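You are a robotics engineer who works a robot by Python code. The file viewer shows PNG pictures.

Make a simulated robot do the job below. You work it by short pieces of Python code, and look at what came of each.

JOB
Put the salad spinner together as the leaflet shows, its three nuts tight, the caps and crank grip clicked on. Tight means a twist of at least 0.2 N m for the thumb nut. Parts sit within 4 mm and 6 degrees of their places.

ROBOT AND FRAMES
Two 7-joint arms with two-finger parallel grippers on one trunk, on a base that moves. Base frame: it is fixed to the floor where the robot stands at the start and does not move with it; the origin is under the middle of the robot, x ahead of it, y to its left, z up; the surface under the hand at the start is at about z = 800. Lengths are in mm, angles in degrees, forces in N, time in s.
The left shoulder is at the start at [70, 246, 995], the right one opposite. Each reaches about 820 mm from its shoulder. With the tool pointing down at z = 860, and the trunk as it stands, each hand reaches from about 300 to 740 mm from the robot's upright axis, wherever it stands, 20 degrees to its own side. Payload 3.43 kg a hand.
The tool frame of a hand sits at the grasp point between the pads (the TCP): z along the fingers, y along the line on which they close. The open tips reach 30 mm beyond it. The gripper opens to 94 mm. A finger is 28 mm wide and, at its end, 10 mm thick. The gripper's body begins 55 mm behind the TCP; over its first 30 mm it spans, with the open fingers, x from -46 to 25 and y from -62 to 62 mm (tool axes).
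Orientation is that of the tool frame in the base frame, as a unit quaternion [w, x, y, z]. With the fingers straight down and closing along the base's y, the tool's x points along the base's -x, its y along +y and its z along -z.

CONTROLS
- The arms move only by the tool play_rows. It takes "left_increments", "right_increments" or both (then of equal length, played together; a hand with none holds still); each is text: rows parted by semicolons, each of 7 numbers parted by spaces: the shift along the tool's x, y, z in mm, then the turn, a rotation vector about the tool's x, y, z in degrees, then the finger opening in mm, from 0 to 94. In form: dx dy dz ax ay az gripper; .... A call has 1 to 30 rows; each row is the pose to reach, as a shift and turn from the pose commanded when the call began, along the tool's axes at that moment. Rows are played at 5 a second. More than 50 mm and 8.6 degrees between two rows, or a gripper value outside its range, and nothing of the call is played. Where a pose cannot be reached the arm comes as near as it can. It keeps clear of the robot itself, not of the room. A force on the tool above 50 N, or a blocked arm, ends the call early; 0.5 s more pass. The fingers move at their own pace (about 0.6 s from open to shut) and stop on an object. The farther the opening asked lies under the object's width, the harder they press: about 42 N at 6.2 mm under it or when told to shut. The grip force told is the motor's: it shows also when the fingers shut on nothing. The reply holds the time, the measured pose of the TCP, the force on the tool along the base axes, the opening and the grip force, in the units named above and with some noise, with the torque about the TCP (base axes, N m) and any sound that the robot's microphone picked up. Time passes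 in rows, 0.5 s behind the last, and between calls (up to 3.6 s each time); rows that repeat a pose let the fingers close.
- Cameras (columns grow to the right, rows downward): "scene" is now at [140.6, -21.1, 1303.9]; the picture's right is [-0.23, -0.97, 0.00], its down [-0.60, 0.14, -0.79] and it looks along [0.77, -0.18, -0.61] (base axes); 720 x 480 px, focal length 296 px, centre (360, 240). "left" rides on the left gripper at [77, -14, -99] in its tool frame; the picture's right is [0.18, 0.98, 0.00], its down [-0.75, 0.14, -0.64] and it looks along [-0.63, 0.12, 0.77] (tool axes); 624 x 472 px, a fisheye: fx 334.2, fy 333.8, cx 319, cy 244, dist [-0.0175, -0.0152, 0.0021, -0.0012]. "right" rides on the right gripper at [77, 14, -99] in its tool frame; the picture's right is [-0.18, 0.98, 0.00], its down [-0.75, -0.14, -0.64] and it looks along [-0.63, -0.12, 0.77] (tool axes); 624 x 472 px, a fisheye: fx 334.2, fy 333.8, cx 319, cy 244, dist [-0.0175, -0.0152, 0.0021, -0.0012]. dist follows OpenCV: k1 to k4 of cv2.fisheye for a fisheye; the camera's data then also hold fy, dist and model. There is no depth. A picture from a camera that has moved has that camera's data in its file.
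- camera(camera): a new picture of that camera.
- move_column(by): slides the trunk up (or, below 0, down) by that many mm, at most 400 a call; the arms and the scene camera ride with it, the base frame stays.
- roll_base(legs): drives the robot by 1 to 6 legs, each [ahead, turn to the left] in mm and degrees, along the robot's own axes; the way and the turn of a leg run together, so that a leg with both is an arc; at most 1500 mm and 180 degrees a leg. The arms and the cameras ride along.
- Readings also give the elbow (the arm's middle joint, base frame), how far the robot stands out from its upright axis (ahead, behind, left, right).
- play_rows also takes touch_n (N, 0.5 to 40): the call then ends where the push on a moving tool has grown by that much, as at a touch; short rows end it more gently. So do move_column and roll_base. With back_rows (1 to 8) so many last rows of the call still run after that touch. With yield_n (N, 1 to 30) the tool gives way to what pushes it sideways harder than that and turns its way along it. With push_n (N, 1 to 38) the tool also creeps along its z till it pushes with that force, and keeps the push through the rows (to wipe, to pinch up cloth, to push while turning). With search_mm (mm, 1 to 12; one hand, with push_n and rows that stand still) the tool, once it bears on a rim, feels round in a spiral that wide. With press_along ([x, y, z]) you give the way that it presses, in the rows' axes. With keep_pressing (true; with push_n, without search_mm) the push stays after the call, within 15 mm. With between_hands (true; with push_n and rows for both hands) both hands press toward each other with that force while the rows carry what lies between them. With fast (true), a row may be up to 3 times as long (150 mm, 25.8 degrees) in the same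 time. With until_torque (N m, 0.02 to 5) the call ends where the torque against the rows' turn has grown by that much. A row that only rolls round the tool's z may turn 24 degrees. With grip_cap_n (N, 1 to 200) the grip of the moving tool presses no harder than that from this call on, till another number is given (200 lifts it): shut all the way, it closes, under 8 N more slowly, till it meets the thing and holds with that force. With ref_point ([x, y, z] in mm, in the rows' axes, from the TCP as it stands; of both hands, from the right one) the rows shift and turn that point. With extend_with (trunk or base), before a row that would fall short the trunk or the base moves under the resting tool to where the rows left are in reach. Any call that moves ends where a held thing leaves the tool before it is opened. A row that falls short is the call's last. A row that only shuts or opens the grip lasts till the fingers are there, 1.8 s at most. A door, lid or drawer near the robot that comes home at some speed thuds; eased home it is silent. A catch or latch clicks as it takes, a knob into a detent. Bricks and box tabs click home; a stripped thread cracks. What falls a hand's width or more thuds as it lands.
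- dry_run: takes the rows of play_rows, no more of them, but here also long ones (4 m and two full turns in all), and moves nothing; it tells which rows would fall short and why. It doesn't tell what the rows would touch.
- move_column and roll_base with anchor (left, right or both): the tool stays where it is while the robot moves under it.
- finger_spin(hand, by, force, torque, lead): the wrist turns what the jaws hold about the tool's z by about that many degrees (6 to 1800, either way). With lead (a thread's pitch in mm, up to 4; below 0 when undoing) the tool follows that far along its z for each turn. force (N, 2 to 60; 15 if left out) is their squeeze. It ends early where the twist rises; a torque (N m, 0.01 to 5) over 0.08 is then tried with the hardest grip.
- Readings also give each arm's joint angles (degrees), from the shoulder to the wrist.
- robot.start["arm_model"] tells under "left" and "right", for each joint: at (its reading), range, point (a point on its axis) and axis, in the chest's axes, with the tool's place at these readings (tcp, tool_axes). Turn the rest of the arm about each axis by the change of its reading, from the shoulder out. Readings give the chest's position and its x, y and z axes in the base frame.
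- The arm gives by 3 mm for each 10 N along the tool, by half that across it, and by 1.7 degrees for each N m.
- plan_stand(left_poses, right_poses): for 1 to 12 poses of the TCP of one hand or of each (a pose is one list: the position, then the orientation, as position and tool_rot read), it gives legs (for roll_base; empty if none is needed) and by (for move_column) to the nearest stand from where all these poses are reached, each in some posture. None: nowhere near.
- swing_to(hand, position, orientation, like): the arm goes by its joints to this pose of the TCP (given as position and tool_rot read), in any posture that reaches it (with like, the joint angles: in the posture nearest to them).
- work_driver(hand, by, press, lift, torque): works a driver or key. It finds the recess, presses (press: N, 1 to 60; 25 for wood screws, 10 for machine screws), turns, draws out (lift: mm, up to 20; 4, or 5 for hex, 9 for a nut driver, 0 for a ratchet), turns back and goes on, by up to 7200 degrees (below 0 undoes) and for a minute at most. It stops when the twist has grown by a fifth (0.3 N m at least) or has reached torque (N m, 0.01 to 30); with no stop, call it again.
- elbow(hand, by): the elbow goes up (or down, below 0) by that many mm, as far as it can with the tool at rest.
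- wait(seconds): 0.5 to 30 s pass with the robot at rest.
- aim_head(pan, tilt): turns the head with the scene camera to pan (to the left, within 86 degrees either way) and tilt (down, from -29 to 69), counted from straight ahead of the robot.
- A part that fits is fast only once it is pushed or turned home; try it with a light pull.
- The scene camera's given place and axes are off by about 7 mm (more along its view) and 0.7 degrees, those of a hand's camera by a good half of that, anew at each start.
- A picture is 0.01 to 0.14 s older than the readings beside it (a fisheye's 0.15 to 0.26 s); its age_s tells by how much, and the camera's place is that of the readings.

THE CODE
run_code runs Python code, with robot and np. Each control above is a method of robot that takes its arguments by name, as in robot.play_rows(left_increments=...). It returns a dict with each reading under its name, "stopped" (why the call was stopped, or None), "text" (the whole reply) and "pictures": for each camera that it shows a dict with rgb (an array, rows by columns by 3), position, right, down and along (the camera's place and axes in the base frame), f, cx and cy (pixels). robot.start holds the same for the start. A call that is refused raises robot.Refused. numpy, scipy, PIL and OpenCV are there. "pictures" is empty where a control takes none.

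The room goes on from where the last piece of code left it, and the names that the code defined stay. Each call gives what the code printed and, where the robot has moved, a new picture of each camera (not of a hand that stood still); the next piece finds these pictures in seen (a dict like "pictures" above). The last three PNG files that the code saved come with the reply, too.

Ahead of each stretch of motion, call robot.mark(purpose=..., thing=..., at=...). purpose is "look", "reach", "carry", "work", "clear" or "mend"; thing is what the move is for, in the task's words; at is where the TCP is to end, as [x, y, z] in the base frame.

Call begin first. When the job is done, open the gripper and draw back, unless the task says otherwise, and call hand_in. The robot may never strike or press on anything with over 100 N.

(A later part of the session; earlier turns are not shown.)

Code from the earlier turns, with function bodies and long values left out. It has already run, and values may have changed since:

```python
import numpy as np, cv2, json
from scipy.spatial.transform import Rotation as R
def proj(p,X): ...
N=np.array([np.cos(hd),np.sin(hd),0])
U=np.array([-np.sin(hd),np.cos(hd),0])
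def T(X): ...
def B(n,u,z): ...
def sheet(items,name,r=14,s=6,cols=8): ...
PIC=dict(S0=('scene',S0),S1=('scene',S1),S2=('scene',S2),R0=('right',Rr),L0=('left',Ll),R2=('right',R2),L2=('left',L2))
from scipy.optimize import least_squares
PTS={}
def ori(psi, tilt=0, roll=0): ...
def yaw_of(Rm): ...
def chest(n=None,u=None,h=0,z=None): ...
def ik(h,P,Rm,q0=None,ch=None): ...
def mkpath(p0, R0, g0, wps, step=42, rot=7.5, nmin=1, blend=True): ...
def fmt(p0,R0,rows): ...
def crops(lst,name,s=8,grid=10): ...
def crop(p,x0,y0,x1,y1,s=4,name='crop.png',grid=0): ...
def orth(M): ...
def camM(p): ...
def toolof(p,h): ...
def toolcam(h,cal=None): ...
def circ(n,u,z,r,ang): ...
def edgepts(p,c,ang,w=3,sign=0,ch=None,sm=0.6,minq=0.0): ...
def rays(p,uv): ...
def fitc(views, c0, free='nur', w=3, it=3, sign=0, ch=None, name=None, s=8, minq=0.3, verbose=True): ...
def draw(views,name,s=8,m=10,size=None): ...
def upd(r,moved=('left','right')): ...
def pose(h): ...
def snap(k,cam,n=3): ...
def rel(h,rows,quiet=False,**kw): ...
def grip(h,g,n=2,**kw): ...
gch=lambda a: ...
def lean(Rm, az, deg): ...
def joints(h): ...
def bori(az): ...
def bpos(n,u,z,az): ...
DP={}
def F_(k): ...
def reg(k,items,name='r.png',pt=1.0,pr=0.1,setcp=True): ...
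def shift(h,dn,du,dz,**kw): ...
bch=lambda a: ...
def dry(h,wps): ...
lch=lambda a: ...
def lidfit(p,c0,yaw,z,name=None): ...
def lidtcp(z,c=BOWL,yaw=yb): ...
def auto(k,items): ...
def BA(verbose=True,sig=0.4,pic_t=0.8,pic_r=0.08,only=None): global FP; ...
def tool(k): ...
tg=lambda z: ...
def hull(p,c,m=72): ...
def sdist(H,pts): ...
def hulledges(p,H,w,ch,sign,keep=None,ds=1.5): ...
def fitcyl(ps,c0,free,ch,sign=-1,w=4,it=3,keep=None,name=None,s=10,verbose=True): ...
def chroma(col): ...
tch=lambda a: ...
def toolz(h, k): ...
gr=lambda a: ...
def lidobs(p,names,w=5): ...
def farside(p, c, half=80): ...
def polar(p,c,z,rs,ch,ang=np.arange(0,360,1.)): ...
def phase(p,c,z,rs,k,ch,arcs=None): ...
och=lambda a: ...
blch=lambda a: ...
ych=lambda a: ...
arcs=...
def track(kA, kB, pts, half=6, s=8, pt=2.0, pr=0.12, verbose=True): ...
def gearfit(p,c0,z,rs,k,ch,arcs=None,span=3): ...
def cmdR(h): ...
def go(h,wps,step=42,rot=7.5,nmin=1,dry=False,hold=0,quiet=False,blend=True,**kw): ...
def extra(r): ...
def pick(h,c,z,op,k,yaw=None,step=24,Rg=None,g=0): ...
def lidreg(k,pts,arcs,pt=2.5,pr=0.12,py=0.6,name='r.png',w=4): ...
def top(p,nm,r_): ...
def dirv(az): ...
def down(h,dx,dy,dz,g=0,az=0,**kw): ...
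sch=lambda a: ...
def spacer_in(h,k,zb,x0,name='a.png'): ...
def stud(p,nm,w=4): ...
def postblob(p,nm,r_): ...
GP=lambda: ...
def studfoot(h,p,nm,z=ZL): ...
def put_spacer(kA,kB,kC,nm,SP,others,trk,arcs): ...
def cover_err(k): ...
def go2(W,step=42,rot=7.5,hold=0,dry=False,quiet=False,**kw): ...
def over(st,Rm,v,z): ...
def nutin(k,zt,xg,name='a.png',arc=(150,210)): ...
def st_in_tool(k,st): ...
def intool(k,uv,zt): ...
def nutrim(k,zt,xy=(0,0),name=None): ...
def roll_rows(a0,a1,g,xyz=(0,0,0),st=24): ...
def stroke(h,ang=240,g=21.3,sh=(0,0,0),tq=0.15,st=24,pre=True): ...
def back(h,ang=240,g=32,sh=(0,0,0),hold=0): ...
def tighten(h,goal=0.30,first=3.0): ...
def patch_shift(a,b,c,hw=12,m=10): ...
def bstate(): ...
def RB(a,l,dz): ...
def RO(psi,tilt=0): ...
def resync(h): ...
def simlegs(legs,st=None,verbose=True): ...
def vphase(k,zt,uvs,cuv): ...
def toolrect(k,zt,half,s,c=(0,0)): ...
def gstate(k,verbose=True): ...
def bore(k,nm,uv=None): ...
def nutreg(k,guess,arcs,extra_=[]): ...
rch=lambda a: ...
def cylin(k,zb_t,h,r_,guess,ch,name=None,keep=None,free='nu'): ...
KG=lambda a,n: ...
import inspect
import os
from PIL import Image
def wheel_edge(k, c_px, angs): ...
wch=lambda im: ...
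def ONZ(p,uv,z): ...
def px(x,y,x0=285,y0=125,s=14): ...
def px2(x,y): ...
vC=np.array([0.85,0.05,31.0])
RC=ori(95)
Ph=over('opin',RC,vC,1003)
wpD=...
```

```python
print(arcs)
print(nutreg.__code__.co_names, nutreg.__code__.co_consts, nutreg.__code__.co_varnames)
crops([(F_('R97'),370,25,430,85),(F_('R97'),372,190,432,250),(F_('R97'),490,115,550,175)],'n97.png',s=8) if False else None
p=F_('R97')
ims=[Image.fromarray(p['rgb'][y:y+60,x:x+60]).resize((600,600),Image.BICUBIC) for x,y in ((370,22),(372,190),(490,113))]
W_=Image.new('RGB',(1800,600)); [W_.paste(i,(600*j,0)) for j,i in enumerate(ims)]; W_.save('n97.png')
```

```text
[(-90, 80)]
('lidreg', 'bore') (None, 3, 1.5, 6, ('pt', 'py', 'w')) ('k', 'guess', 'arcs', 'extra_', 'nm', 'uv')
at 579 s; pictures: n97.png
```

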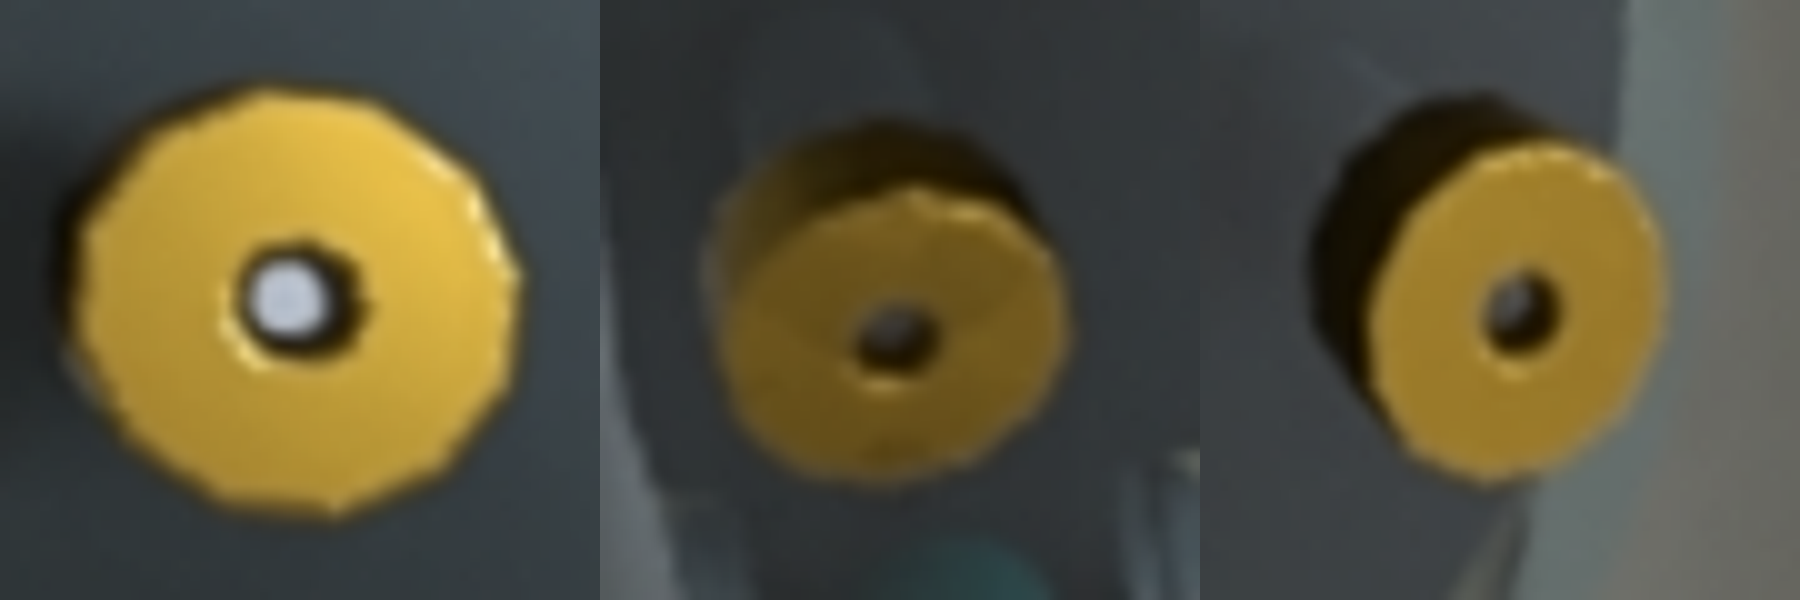

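```python
import copy
def regpts(k,obs,verbose=True):
    p=dict(F_(k)); C=np.array(p['position'],float)
    def mk(x):
        q=dict(p); Rz=R.from_rotvec([0,0,np.radians(x[3])])
        q['position']=C+x[:3]
        for a in ('right','down','along'): q[a]=Rz.apply(np.array(p[a],float))
        return q
    def f(x):
        q=mk(x); return np.r_[np.concatenate([proj(q,PTS[n_])-np.array(uv) for n_,uv in obs])/0.3, x[:3]/4, x[3]/1.5]
    s=least_squares(f,np.zeros(4))
    if verbose: print('shift n,u,z',np.round([s.x[:3]@N,s.x[:3]@U,s.x[2]],2),'yaw',s.x[3].round(2),'res px',np.round(s.fun[:-4]*0.3,2))
    return s.x,mk(s.x)
obs=[('nutR',(399.3,51.8)),('nutL',(401.2,223.3)),('nutN',(521.5,143.7))]
x,q=regpts('R97',obs)
print('pin by ray',T(ONZ(q,(315.1,161.2),934.7)),'hex',T(ONZ(q,px(545,320,255,120,9),926.3)))
zt=tool('R97')[0][2]+x[2]-934.7; print('pin depth in tool',zt)
print(intool('R97',(315.1,161.2),zt), intool('R97',px(545,320,255,120,9),zt+8.4))
x2,q2_=regpts('R97',obs+[('opin',(315.1,161.2))])
zt=tool('R97')[0][2]+x2[2]-934.7; print(intool('R97',(315.1,161.2),zt))
```

```text
shift n,u,z [ 2.86 -1.18 -0.44] yaw 0.62 res px [-0.24  0.05  0.03 -0.35  0.27  0.29]
pin by ray [498.51 630.04 934.7 ] hex [498.64 630.03 926.3 ]
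pin depth in tool 69.0160305667365
[-1.11  1.42 69.02] [-1.09  1.35 77.42]
shift n,u,z [ 3.02 -1.97  0.28] yaw 0.35 res px [-0.01  0.93  0.92 -0.36  0.33  0.14 -1.07 -0.68]
[-1.45  1.35 69.74]
at 579 s; pictures: none, as the robot has not moved
```

```python
DP.setdefault('R97',np.zeros(3))
p=F_('R97')
# pin and patches in this picture's own (unregistered) frame, heights shifted by the registration
dzr=-0.0
PTS['opin']=ONZ(p,(315.1,161.2),934.7)
TPC=[(ONZ(p,(399.3,51.8),927.2),14),(ONZ(p,(401.2,223.3),927.2),14),(ONZ(p,(521.5,143.7),927.2),14),(ONZ(p,(300.8,127.0),958),10),(ONZ(p,(414.5,129.5),904),11),(ONZ(p,(453.5,145),935),10)][:5]
st_in_tool('R97','opin')
r=down('right',-2.1,1.35,34,g=18)
snap('R98','right')
_=track('R97','R98',TPC)
st_in_tool('R98','opin')
crop(F_('R98'),255,100,365,230,s=8,name='c98.png')
```

```text
Traceback (most recent call last):
  File "code255", line 2, in <module>
    p=F_('R97')
  File "code41", line 3, in F_
    def F_(k): return fix(PIC[k][1],CAL[PIC[k][0]]+DP.get(k,0))
                                    ~~~~~~~~~~~~~~^~~~~~~~~~~~
ValueError: operands could not be broadcast together with shapes (6,) (3,)
at 579 s; pictures: none, as the robot has not moved
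```

```python
DP['R97']=np.zeros(6)
p=F_('R97')
PTS['opin']=ONZ(p,(315.1,161.2),934.7)
TPC=[(ONZ(p,(399.3,51.8),927.2),14),(ONZ(p,(401.2,223.3),927.2),14),(ONZ(p,(521.5,143.7),927.2),14),(ONZ(p,(300.8,127.0),958),10),(ONZ(p,(414.5,129.5),904),11)]
st_in_tool('R97','opin')
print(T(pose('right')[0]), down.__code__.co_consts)
r=down('right',-2.1,1.35,34,g=18)
snap('R98','right')
_=track('R97','R98',TPC)
st_in_tool('R98','opin')
crop(F_('R98'),255,100,365,230,s=8,name='c98.png')
```

```text
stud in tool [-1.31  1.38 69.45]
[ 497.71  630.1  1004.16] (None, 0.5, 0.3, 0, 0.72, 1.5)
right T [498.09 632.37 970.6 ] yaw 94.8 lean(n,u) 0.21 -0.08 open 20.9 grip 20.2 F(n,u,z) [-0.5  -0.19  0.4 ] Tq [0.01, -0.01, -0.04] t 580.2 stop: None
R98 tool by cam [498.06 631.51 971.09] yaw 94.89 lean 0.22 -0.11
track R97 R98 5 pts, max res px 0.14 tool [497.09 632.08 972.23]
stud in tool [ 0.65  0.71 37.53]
at 580 s; pictures: scene, right, c98.png
```

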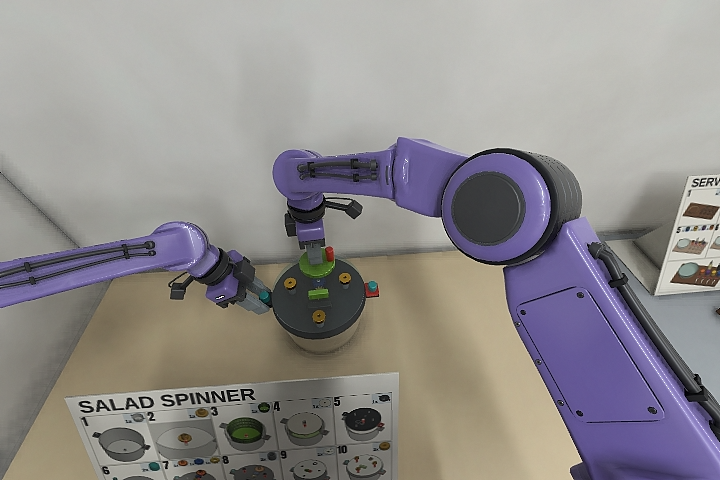

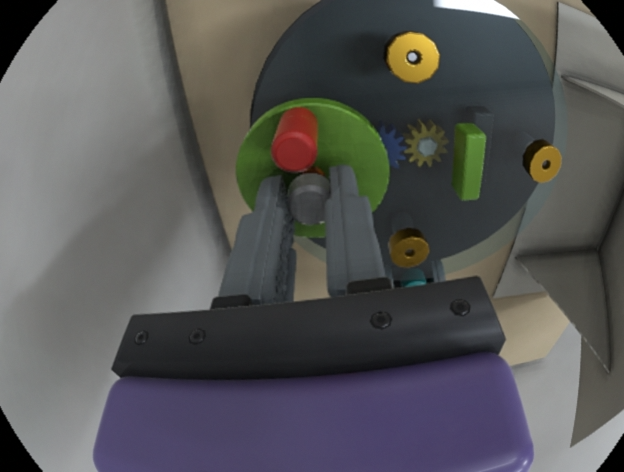

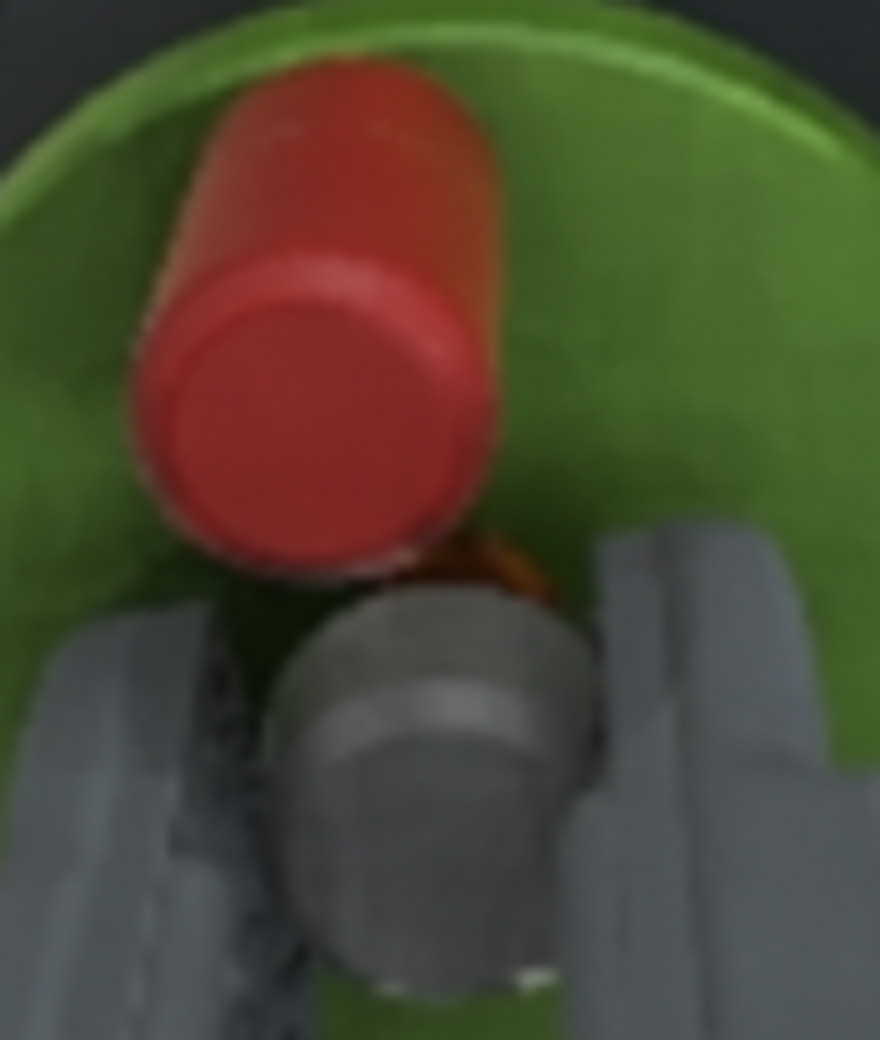

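```python
rows=[[-0.2,0.66,z,0,0,0,18] for z in (2.5,5,7.5,10,12.5,15,17)]
r=rel('right',rows,touch_n=4)
print({k:v for k,v in r.items() if k in ('heard','stopped') or 'went' in k or 'mean' in k})
snap('R99','right')
_=track('R97','R99',TPC)
st_in_tool('R99','opin')
crop(F_('R99'),255,100,365,230,s=8,name='c99.png')
```

```text
right T [497.67 630.91 967.7 ] yaw 94.8 lean(n,u) 0.21 -0.08 open 20.9 grip 19.9 F(n,u,z) [ 0.01 -1.2   1.1 ] Tq [-0.03, 0.01, 0.02] t 581.4 stop: stopped in row 4 (right hand): the force on the tool changed by as much as was asked; the commanded pose now lies on the row's line, as far along as the tool got
{'stopped': "stopped in row 4 (right hand): the force on the tool changed by as much as was asked; the commanded pose now lies on the row's line, as far along as the tool got"}
R99 tool by cam [497.28 631.23 967.97] yaw 94.93 lean 0.22 -0.04
track R97 R99 5 pts, max res px 0.28 tool [496.6  631.77 966.97]
stud in tool [ 0.49  0.19 32.27]
at 581 s; pictures: scene, right, c99.png
```

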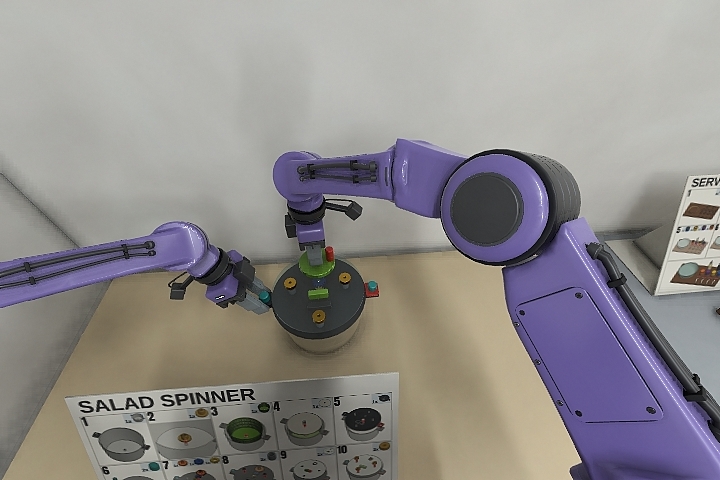

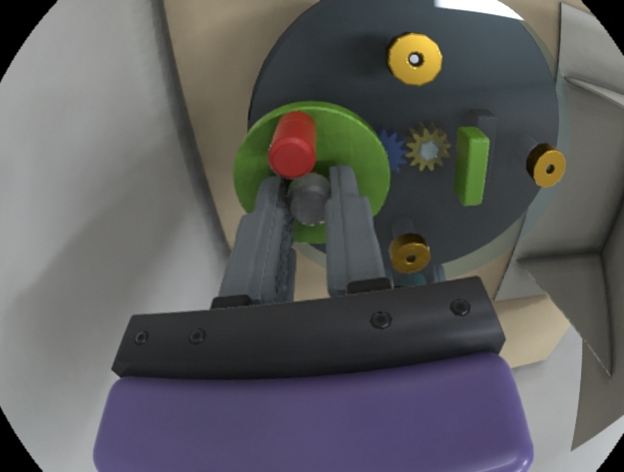

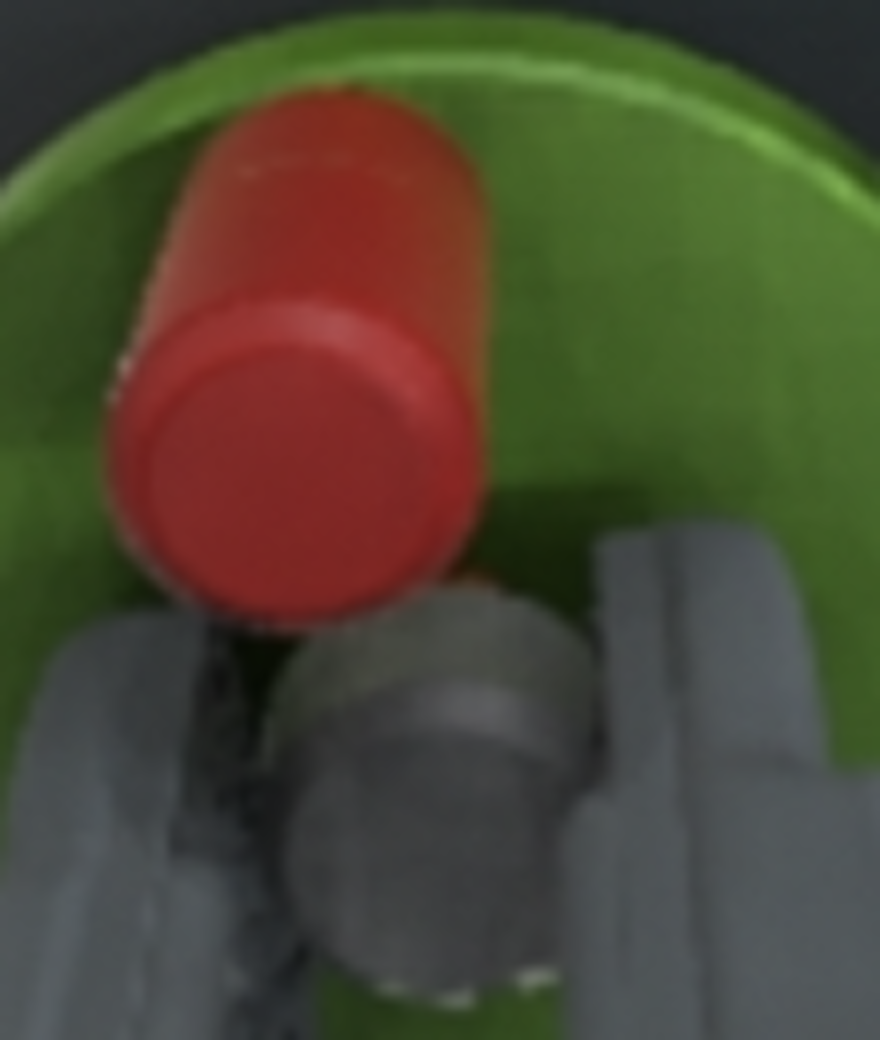

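```python
robot.mark(purpose='work',thing='white cap',at=[float(x) for x in pose('right')[0]-np.array([0,0,9.5])])
r=rel('right',[[0,0,0,0,0,0,14.5]]*10,push_n=12,search_mm=2)
print({k:v for k,v in r.items() if k in ('heard','stopped') or 'went' in k or 'mean' in k})
snap('R100','right')
_=track('R97','R100',TPC)
st_in_tool('R100','opin')
crop(F_('R100'),255,100,365,230,s=8,name='c100.png')
```

```text
right T [497.77 628.42 960.4 ] yaw 94.8 lean(n,u) -0.08 -0.21 open 20.4 grip 40.8 F(n,u,z) [-2.56 -1.65  2.2 ] Tq [-0.03, 0.04, 0.01] t 584.1 stop: stopped in row 8 (right hand): it sank and bears again, or is held from two sides; the commanded pose is now the measured one
   > the right tool went since the first touch: [-0.2, -1.2, -7.2]
   > heard: snap
{'stopped': 'stopped in row 8 (right hand): it sank and bears again, or is held from two sides; the commanded pose is now the measured one', 'left_mean force': [1.92, -0.63, 0.21], 'right_mean force': [-1.71, -0.57, 7.6], 'the right tool went since the first touch': [-0.2, -1.2, -7.2], 'heard': 'snap'}
R100 tool by cam [497.22 629.7  959.87] yaw 94.79 lean -0.05 -0.09
track R97 R100 5 pts, max res px 1.02 tool [496.85 630.73 959.45]
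stud in tool [-0.55  0.21 24.75]
at 584 s; pictures: scene, right, c100.png
```

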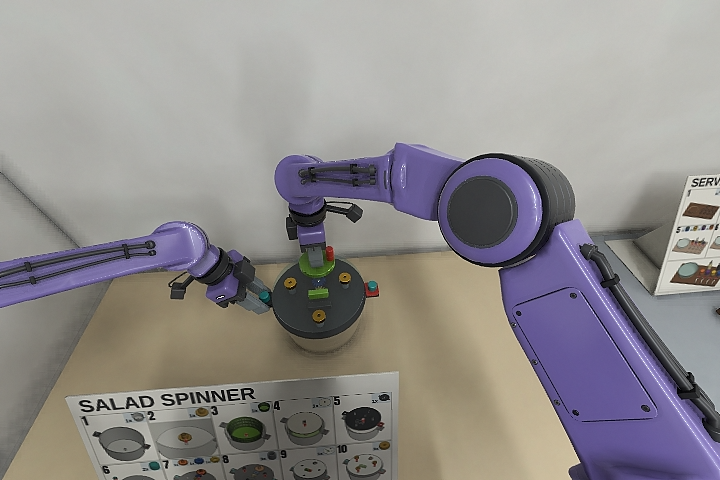

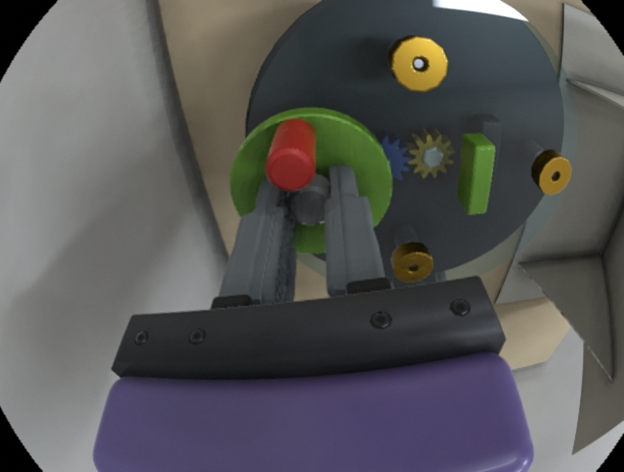

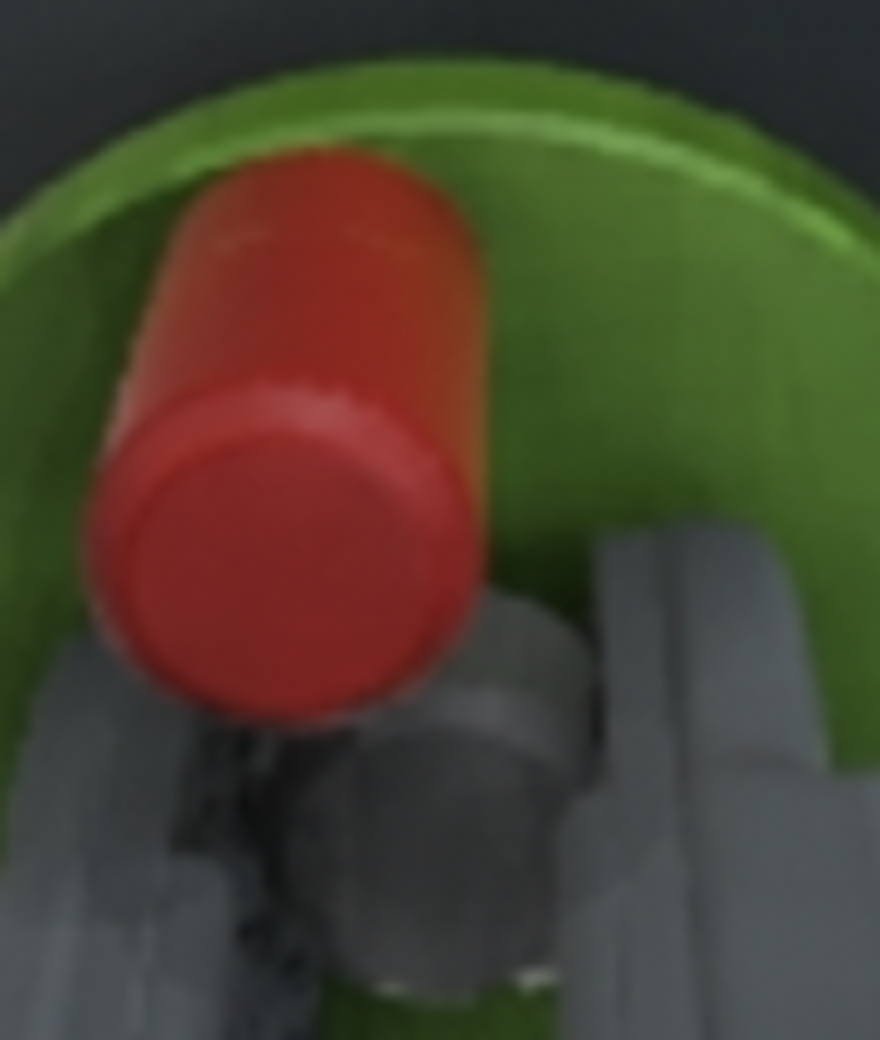

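```python
r=rel('right',[[0,0,z,0,0,0,14.5] for z in (-1.5,-3,-4,-4,-4)],touch_n=6)
print({k:v for k,v in r.items() if k in ('heard','stopped') or 'went' in k or 'mean' in k})
snap('R101','right')
TPC2=[TPC[0],TPC[1],TPC[2],TPC[4]]
_=track('R97','R100',TPC2)
_=track('R97','R101',TPC2)
crop(F_('R101'),255,100,365,230,s=8,name='c101.png')
def shiftof(kA,kB,box):
    x0,y0,x1,y1=box
    a=cv2.resize(F_(kA)['rgb'][y0:y1,x0:x1].astype(np.float32),None,fx=8,fy=8,interpolation=cv2.INTER_CUBIC)
    b=cv2.resize(F_(kB)['rgb'][y0-8:y1+8,x0-8:x1+8].astype(np.float32),None,fx=8,fy=8,interpolation=cv2.INTER_CUBIC)
    m=cv2.matchTemplate(b,a,cv2.TM_CCOEFF_NORMED); j=np.unravel_index(m.argmax(),m.shape)
    return (j[1]/8-8,j[0]/8-8,round(float(m.max()),3))
print('grip top',shiftof('R100','R101',(262,145,300,175)),'wheel rim',shiftof('R100','R101',(230,105,275,160)),'nutR',shiftof('R100','R101',(390,35,450,95)),'nutL',shiftof('R100','R101',(392,240,436,280)))
```

```text
right T [498.63 630.15 962.9 ] yaw 94.8 lean(n,u) -0.30 -0.13 open 20.4 grip 41.0 F(n,u,z) [-2.46 -1.16 -1.8 ] Tq [-0.02, 0.11, -0.01] t 585.3 stop: None
{'stopped': None, 'left_mean force': [-2.42, 1.93, 0.13], 'right_mean force': [-1.69, 1.04, -1.8]}
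R101 tool by cam [500.14 631.04 962.59] yaw 94.86 lean -0.23 -0.13
track R97 R100 4 pts, max res px 0.17 tool [497.13 630.78 960.04]
track R97 R101 4 pts, max res px 0.14 tool [497.52 630.75 962.73]
grip top (np.float64(-0.125), np.float64(-0.125), 0.997) wheel rim (np.float64(0.875), np.float64(-0.875), 0.986) nutR (np.float64(-1.25), np.float64(-0.625), 0.988) nutL (np.float64(-0.5), np.float64(-3.125), 0.982)
at 585 s; pictures: scene, c101.png
```

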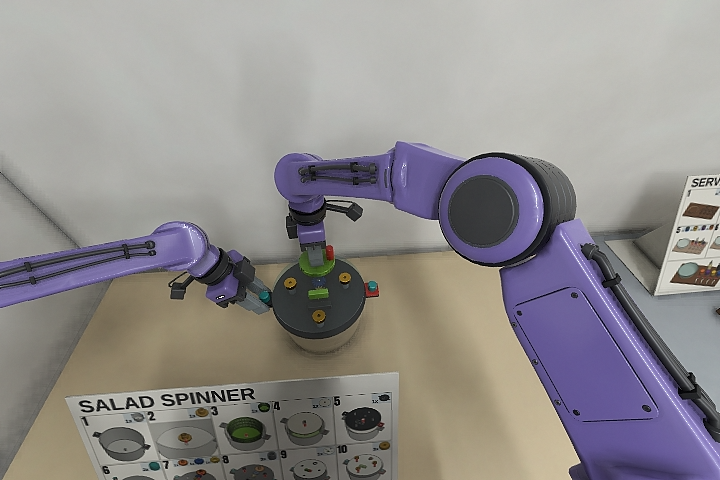

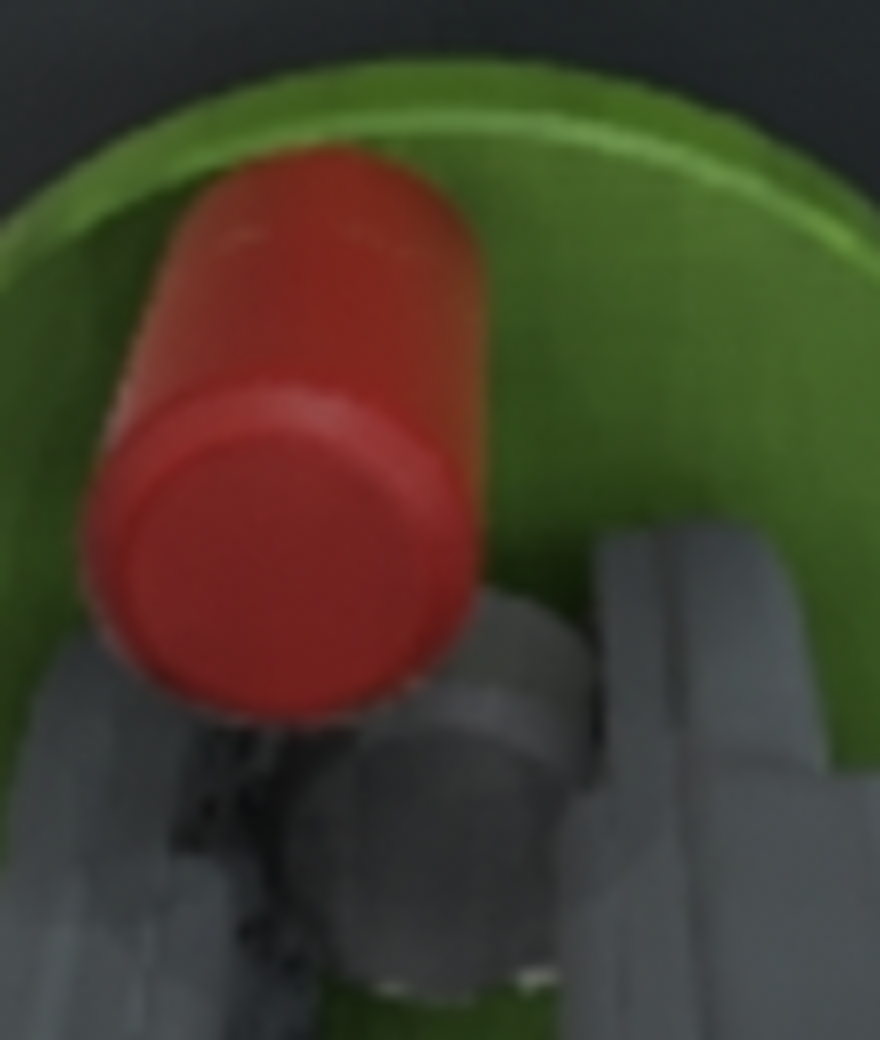

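```python
r=rel('right',[[0,0.3,z,0,0,0,14.5] for z in (1.5,3,4.5,5.5,5.5)],touch_n=8)
print({k:v for k,v in r.items() if k in ('heard','stopped') or 'went' in k or 'mean' in k})
snap('R102','right')
_=track('R97','R102',TPC2)
```

```text
right T [497.95 630.89 960.7 ] yaw 94.6 lean(n,u) -0.04 -0.11 open 20.4 grip 40.6 F(n,u,z) [-4.24  0.2   4.4 ] Tq [-0.05, 0.06, 0.01] t 586.5 stop: None
{'stopped': None}
R102 tool by cam [498.92 630.61 959.96] yaw 94.70 lean -0.07 -0.17
track R97 R102 4 pts, max res px 0.30 tool [497.26 630.69 960.02]
at 587 s; pictures: scene
```

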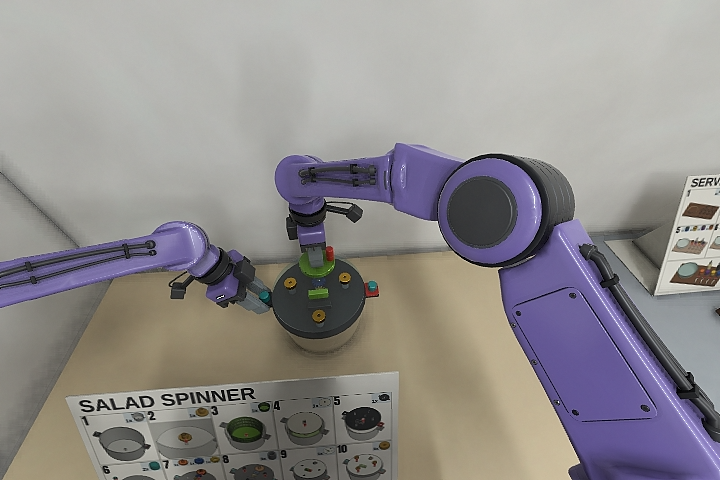

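```python
P,Rm=pose('right')
robot.mark(purpose='clear',thing='white cap',at=[float(x) for x in P+np.array([0,0,70])])
r=rel('right',[[0,0,-1.8,0,0,0,34],[0,0.3,-3,0,0,0,34],[0,0.3,-15,0,0,0,36],[0,0.3,-42,0,0,0,44],[0,0.3,-70,0,0,0,50]])
snap('R103','right')
snap('S26','scene')
Image.fromarray(F_('R103')['rgb']).resize((1248,944),Image.LANCZOS).save('r103.png')
crop(F_('R103'),230,30,520,250,s=5,name='c103.png')
crop(F_('S26'),250,220,400,360,s=7,name='s26.png')
```

```text
right T [ 496.59  630.46 1029.7 ] yaw 94.6 lean(n,u) -0.04 -0.11 open 50.1 grip 0.0 F(n,u,z) [-0.26  0.58  1.3 ] Tq [0.01, 0.02, 0.03] t 588.1 stop: None
R103 tool by cam [ 498.55  631.64 1027.53] yaw 94.83 lean 0.00 -0.13
at 588 s; pictures: scene, right, r103.png, c103.png, s26.png
```

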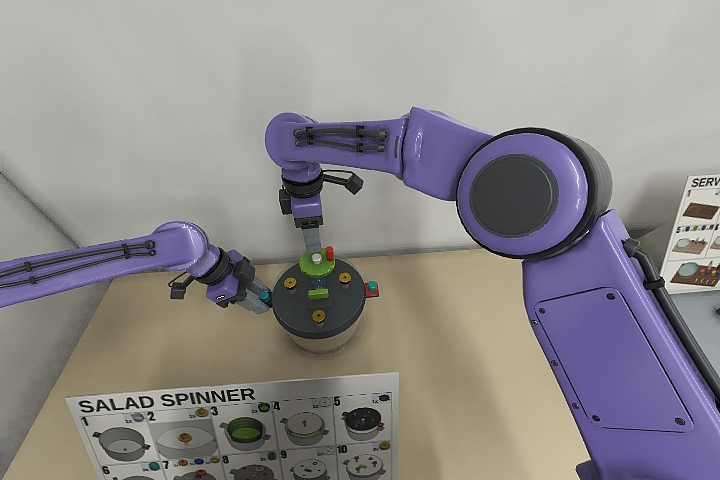

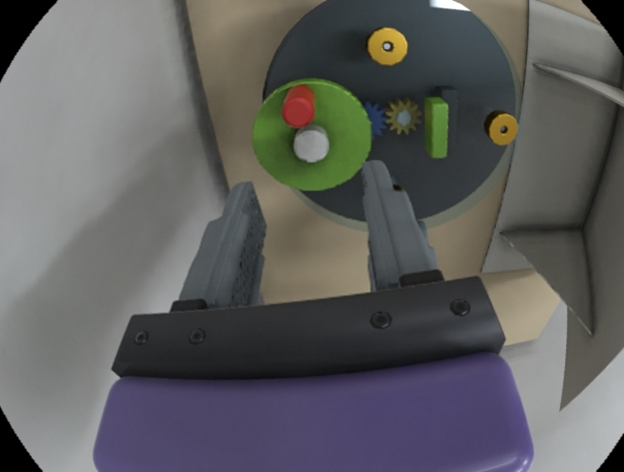

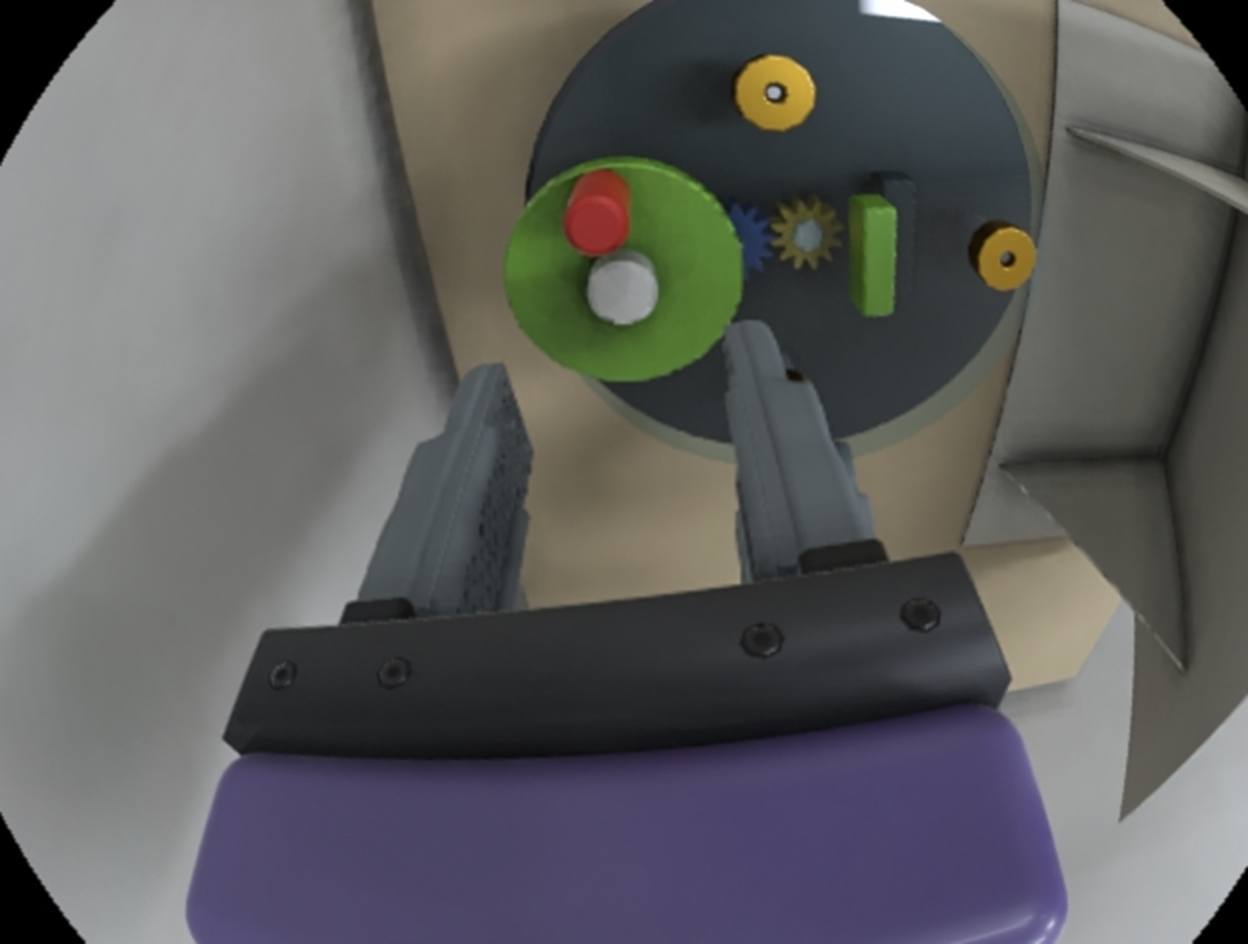

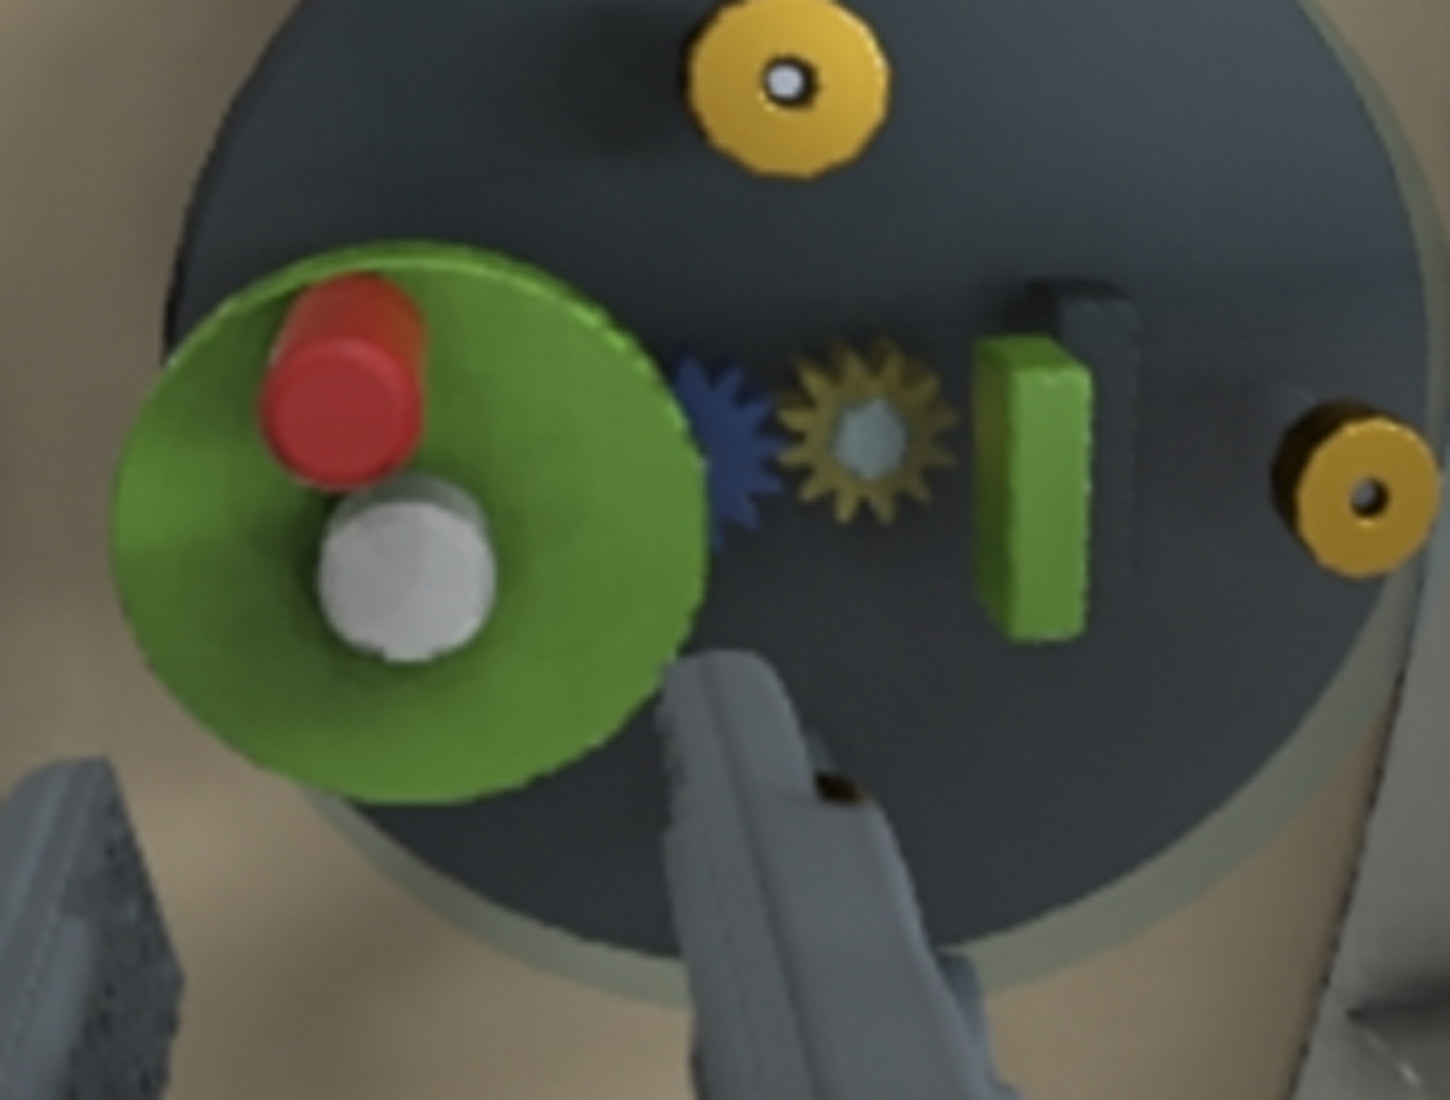

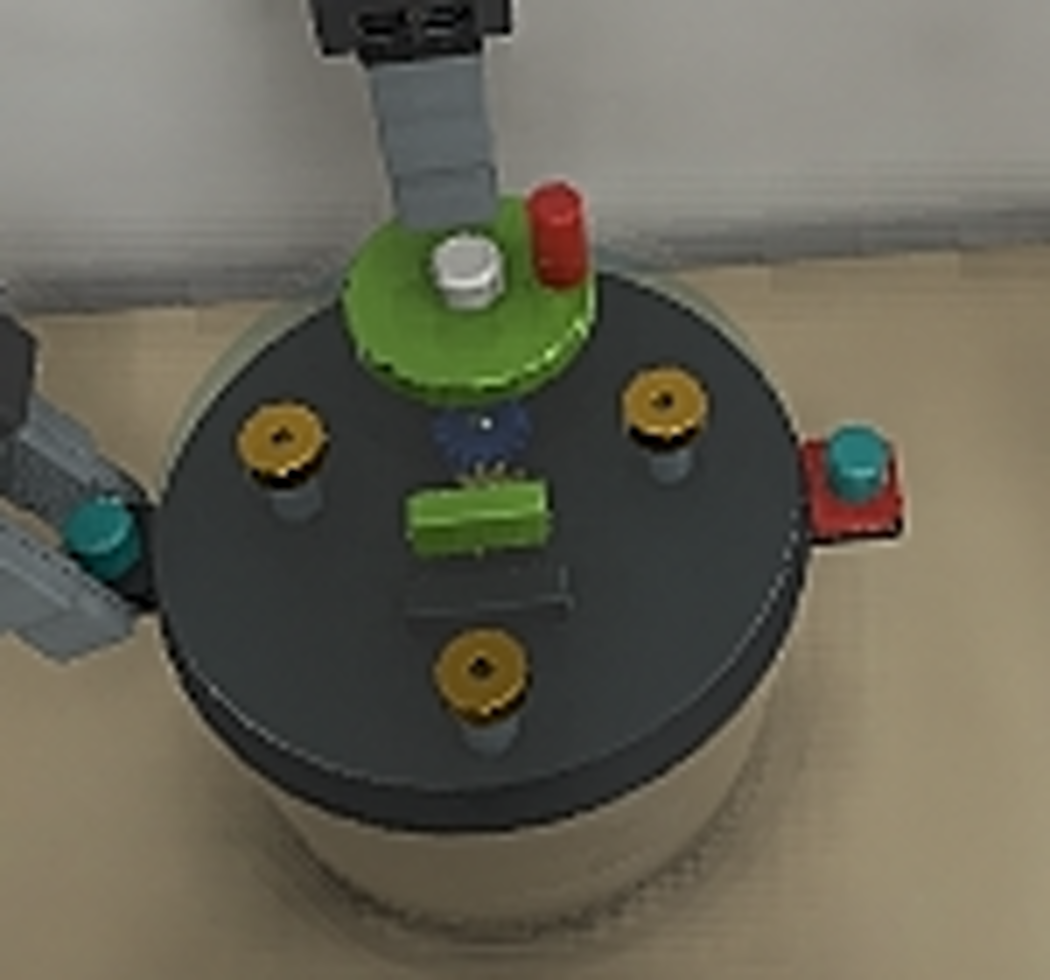

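```python
print(type(sheet), getattr(sheet,'shape',None), getattr(sheet,'size',None))
import glob
print(sorted(glob.glob('*.png'),key=os.path.getmtime)[:40])
snap('R104','right')
x,q=regpts('R104',[('nutR',(387.3,46.2)),('nutN',(503.2,128.6))])
p=q
def pxc(x,y): return px(x,y,230,30,5)
print('cap top',T(ONZ(p,pxc(407,583),941)),'grip top',T(ONZ(p,pxc(340,421),958.5)),'yellow hex',T(ONZ(p,pxc(869,438),908)))
for nm,uv in (('wheel L',(110,530)),('wheel R',(708,520)),('wheel far',(410,805)),('wheel near',(415,257))): print(nm,T(ONZ(p,pxc(*uv),927)))
```

```text
<class 'function'> None None
['a_cvL.png', 'a_cvN.png', 'c.png', 'a.png', 'r.png', 'b.png', 'r86.png', 's25.png', 'c87.png', 'c86.png', 'c88.png', 'c89.png', 'c90.png', 'c91.png', 'c92.png', 'c93.png', 'r94.png', 'c94.png', 'c95.png', 'r97.png', 'c97.png', 'n97.png', 'c98.png', 'c99.png', 'c100.png', 'c101.png', 'r103.png', 'c103.png', 's26.png']
R104 tool by cam [ 498.55  631.64 1027.53] yaw 94.83 lean 0.00 -0.13
shift n,u,z [ 0.8  -2.17  0.97] yaw 0.53 res px [-0.01 -0.01  0.02  0.  ]
cap top [499.65 628.58 941.  ] grip top [503.79 600.92 958.5 ] yellow hex [434.14 623.75 908.  ]
wheel L [538.95 622.29 927.  ]
wheel R [460.2  628.25 927.  ]
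wheel far [503.63 669.33 927.  ]
wheel near [495.16 589.72 927.  ]
at 588 s; pictures: none, as the robot has not moved
```

```python
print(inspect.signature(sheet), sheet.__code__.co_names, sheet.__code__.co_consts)
print(list(PIC.keys())[:14])
ims=[]
for k in ('S1','S2','S3','L2','L3','R2','R3'):
    if k in PIC: ims.append((k,F_(k)['rgb']))
W_=Image.new('RGB',(720*3,480*((len(ims)+2)//3)))
for j,(k,a) in enumerate(ims): W_.paste(Image.fromarray(a),(720*(j%3),480*(j//3)))
W_.save('old.png'); print([k for k,_ in ims])
```

```text
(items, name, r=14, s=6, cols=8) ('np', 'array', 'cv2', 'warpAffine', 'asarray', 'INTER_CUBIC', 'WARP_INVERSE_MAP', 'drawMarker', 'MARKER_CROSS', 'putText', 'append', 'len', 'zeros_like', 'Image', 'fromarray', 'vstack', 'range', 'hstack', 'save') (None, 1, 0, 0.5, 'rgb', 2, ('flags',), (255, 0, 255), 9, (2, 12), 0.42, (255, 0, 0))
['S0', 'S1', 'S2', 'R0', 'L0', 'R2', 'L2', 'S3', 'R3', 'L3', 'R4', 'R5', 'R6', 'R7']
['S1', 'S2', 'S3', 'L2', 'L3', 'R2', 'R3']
at 588 s; pictures: none, as the robot has not moved
```

View old.png

```text
The path old.png is not an absolute path, it should start with `/`. Maybe you meant /old.png?
```

```python
W_.resize((1620,W_.size[1]*3//4)).save('old2.png'); print(os.getcwd(), T(PTS['lfL']),T(PTS['lfR']),T(PTS['lfTR']))
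```

```text
/workdir/runs/start0 [ 63.73 931.14 785.94] [ 56.65 513.87 782.53] [ 205.89  510.26 1043.08]
at 588 s; pictures: old2.png
```

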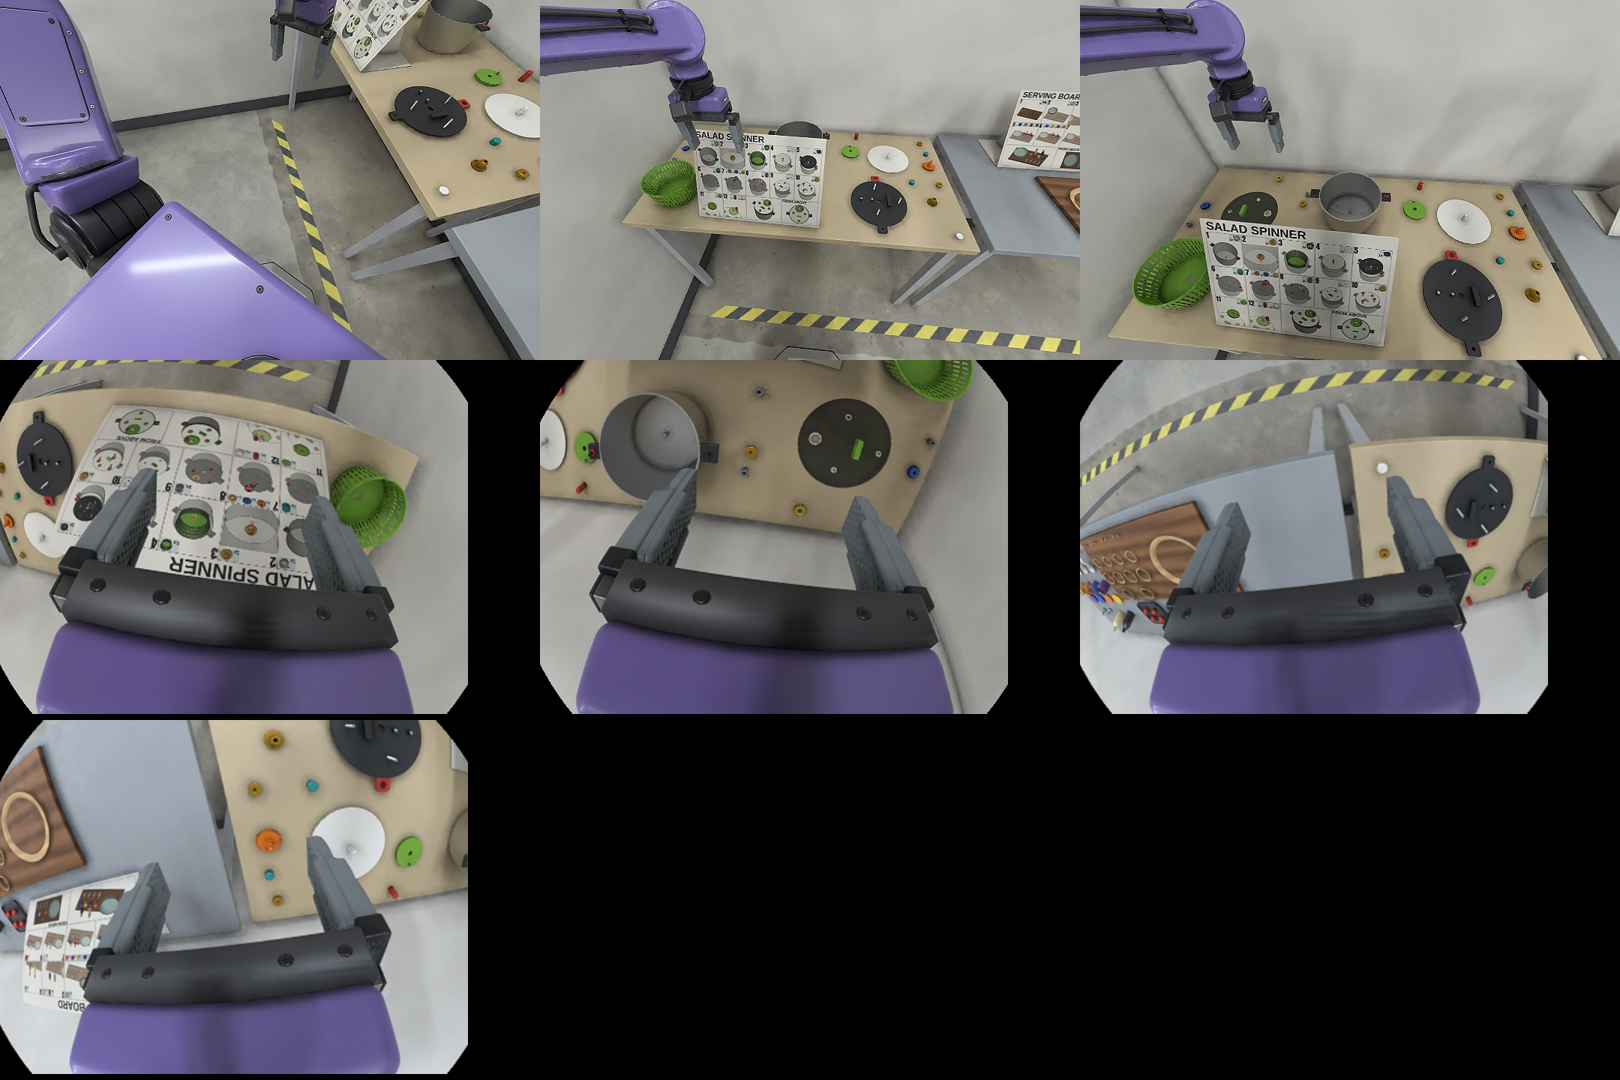

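```python
a=F_('L2')['rgb'][50:140,130:450]
Image.fromarray(a[::-1,::-1]).resize((320*5,90*5),Image.LANCZOS).save('lf1.png')
a=F_('S3')['rgb'][390:470,170:420]
Image.fromarray(a).resize((250*6,80*6),Image.LANCZOS).save('lf2.png')
```

```text
at 588 s; pictures: lf1.png, lf2.png
```

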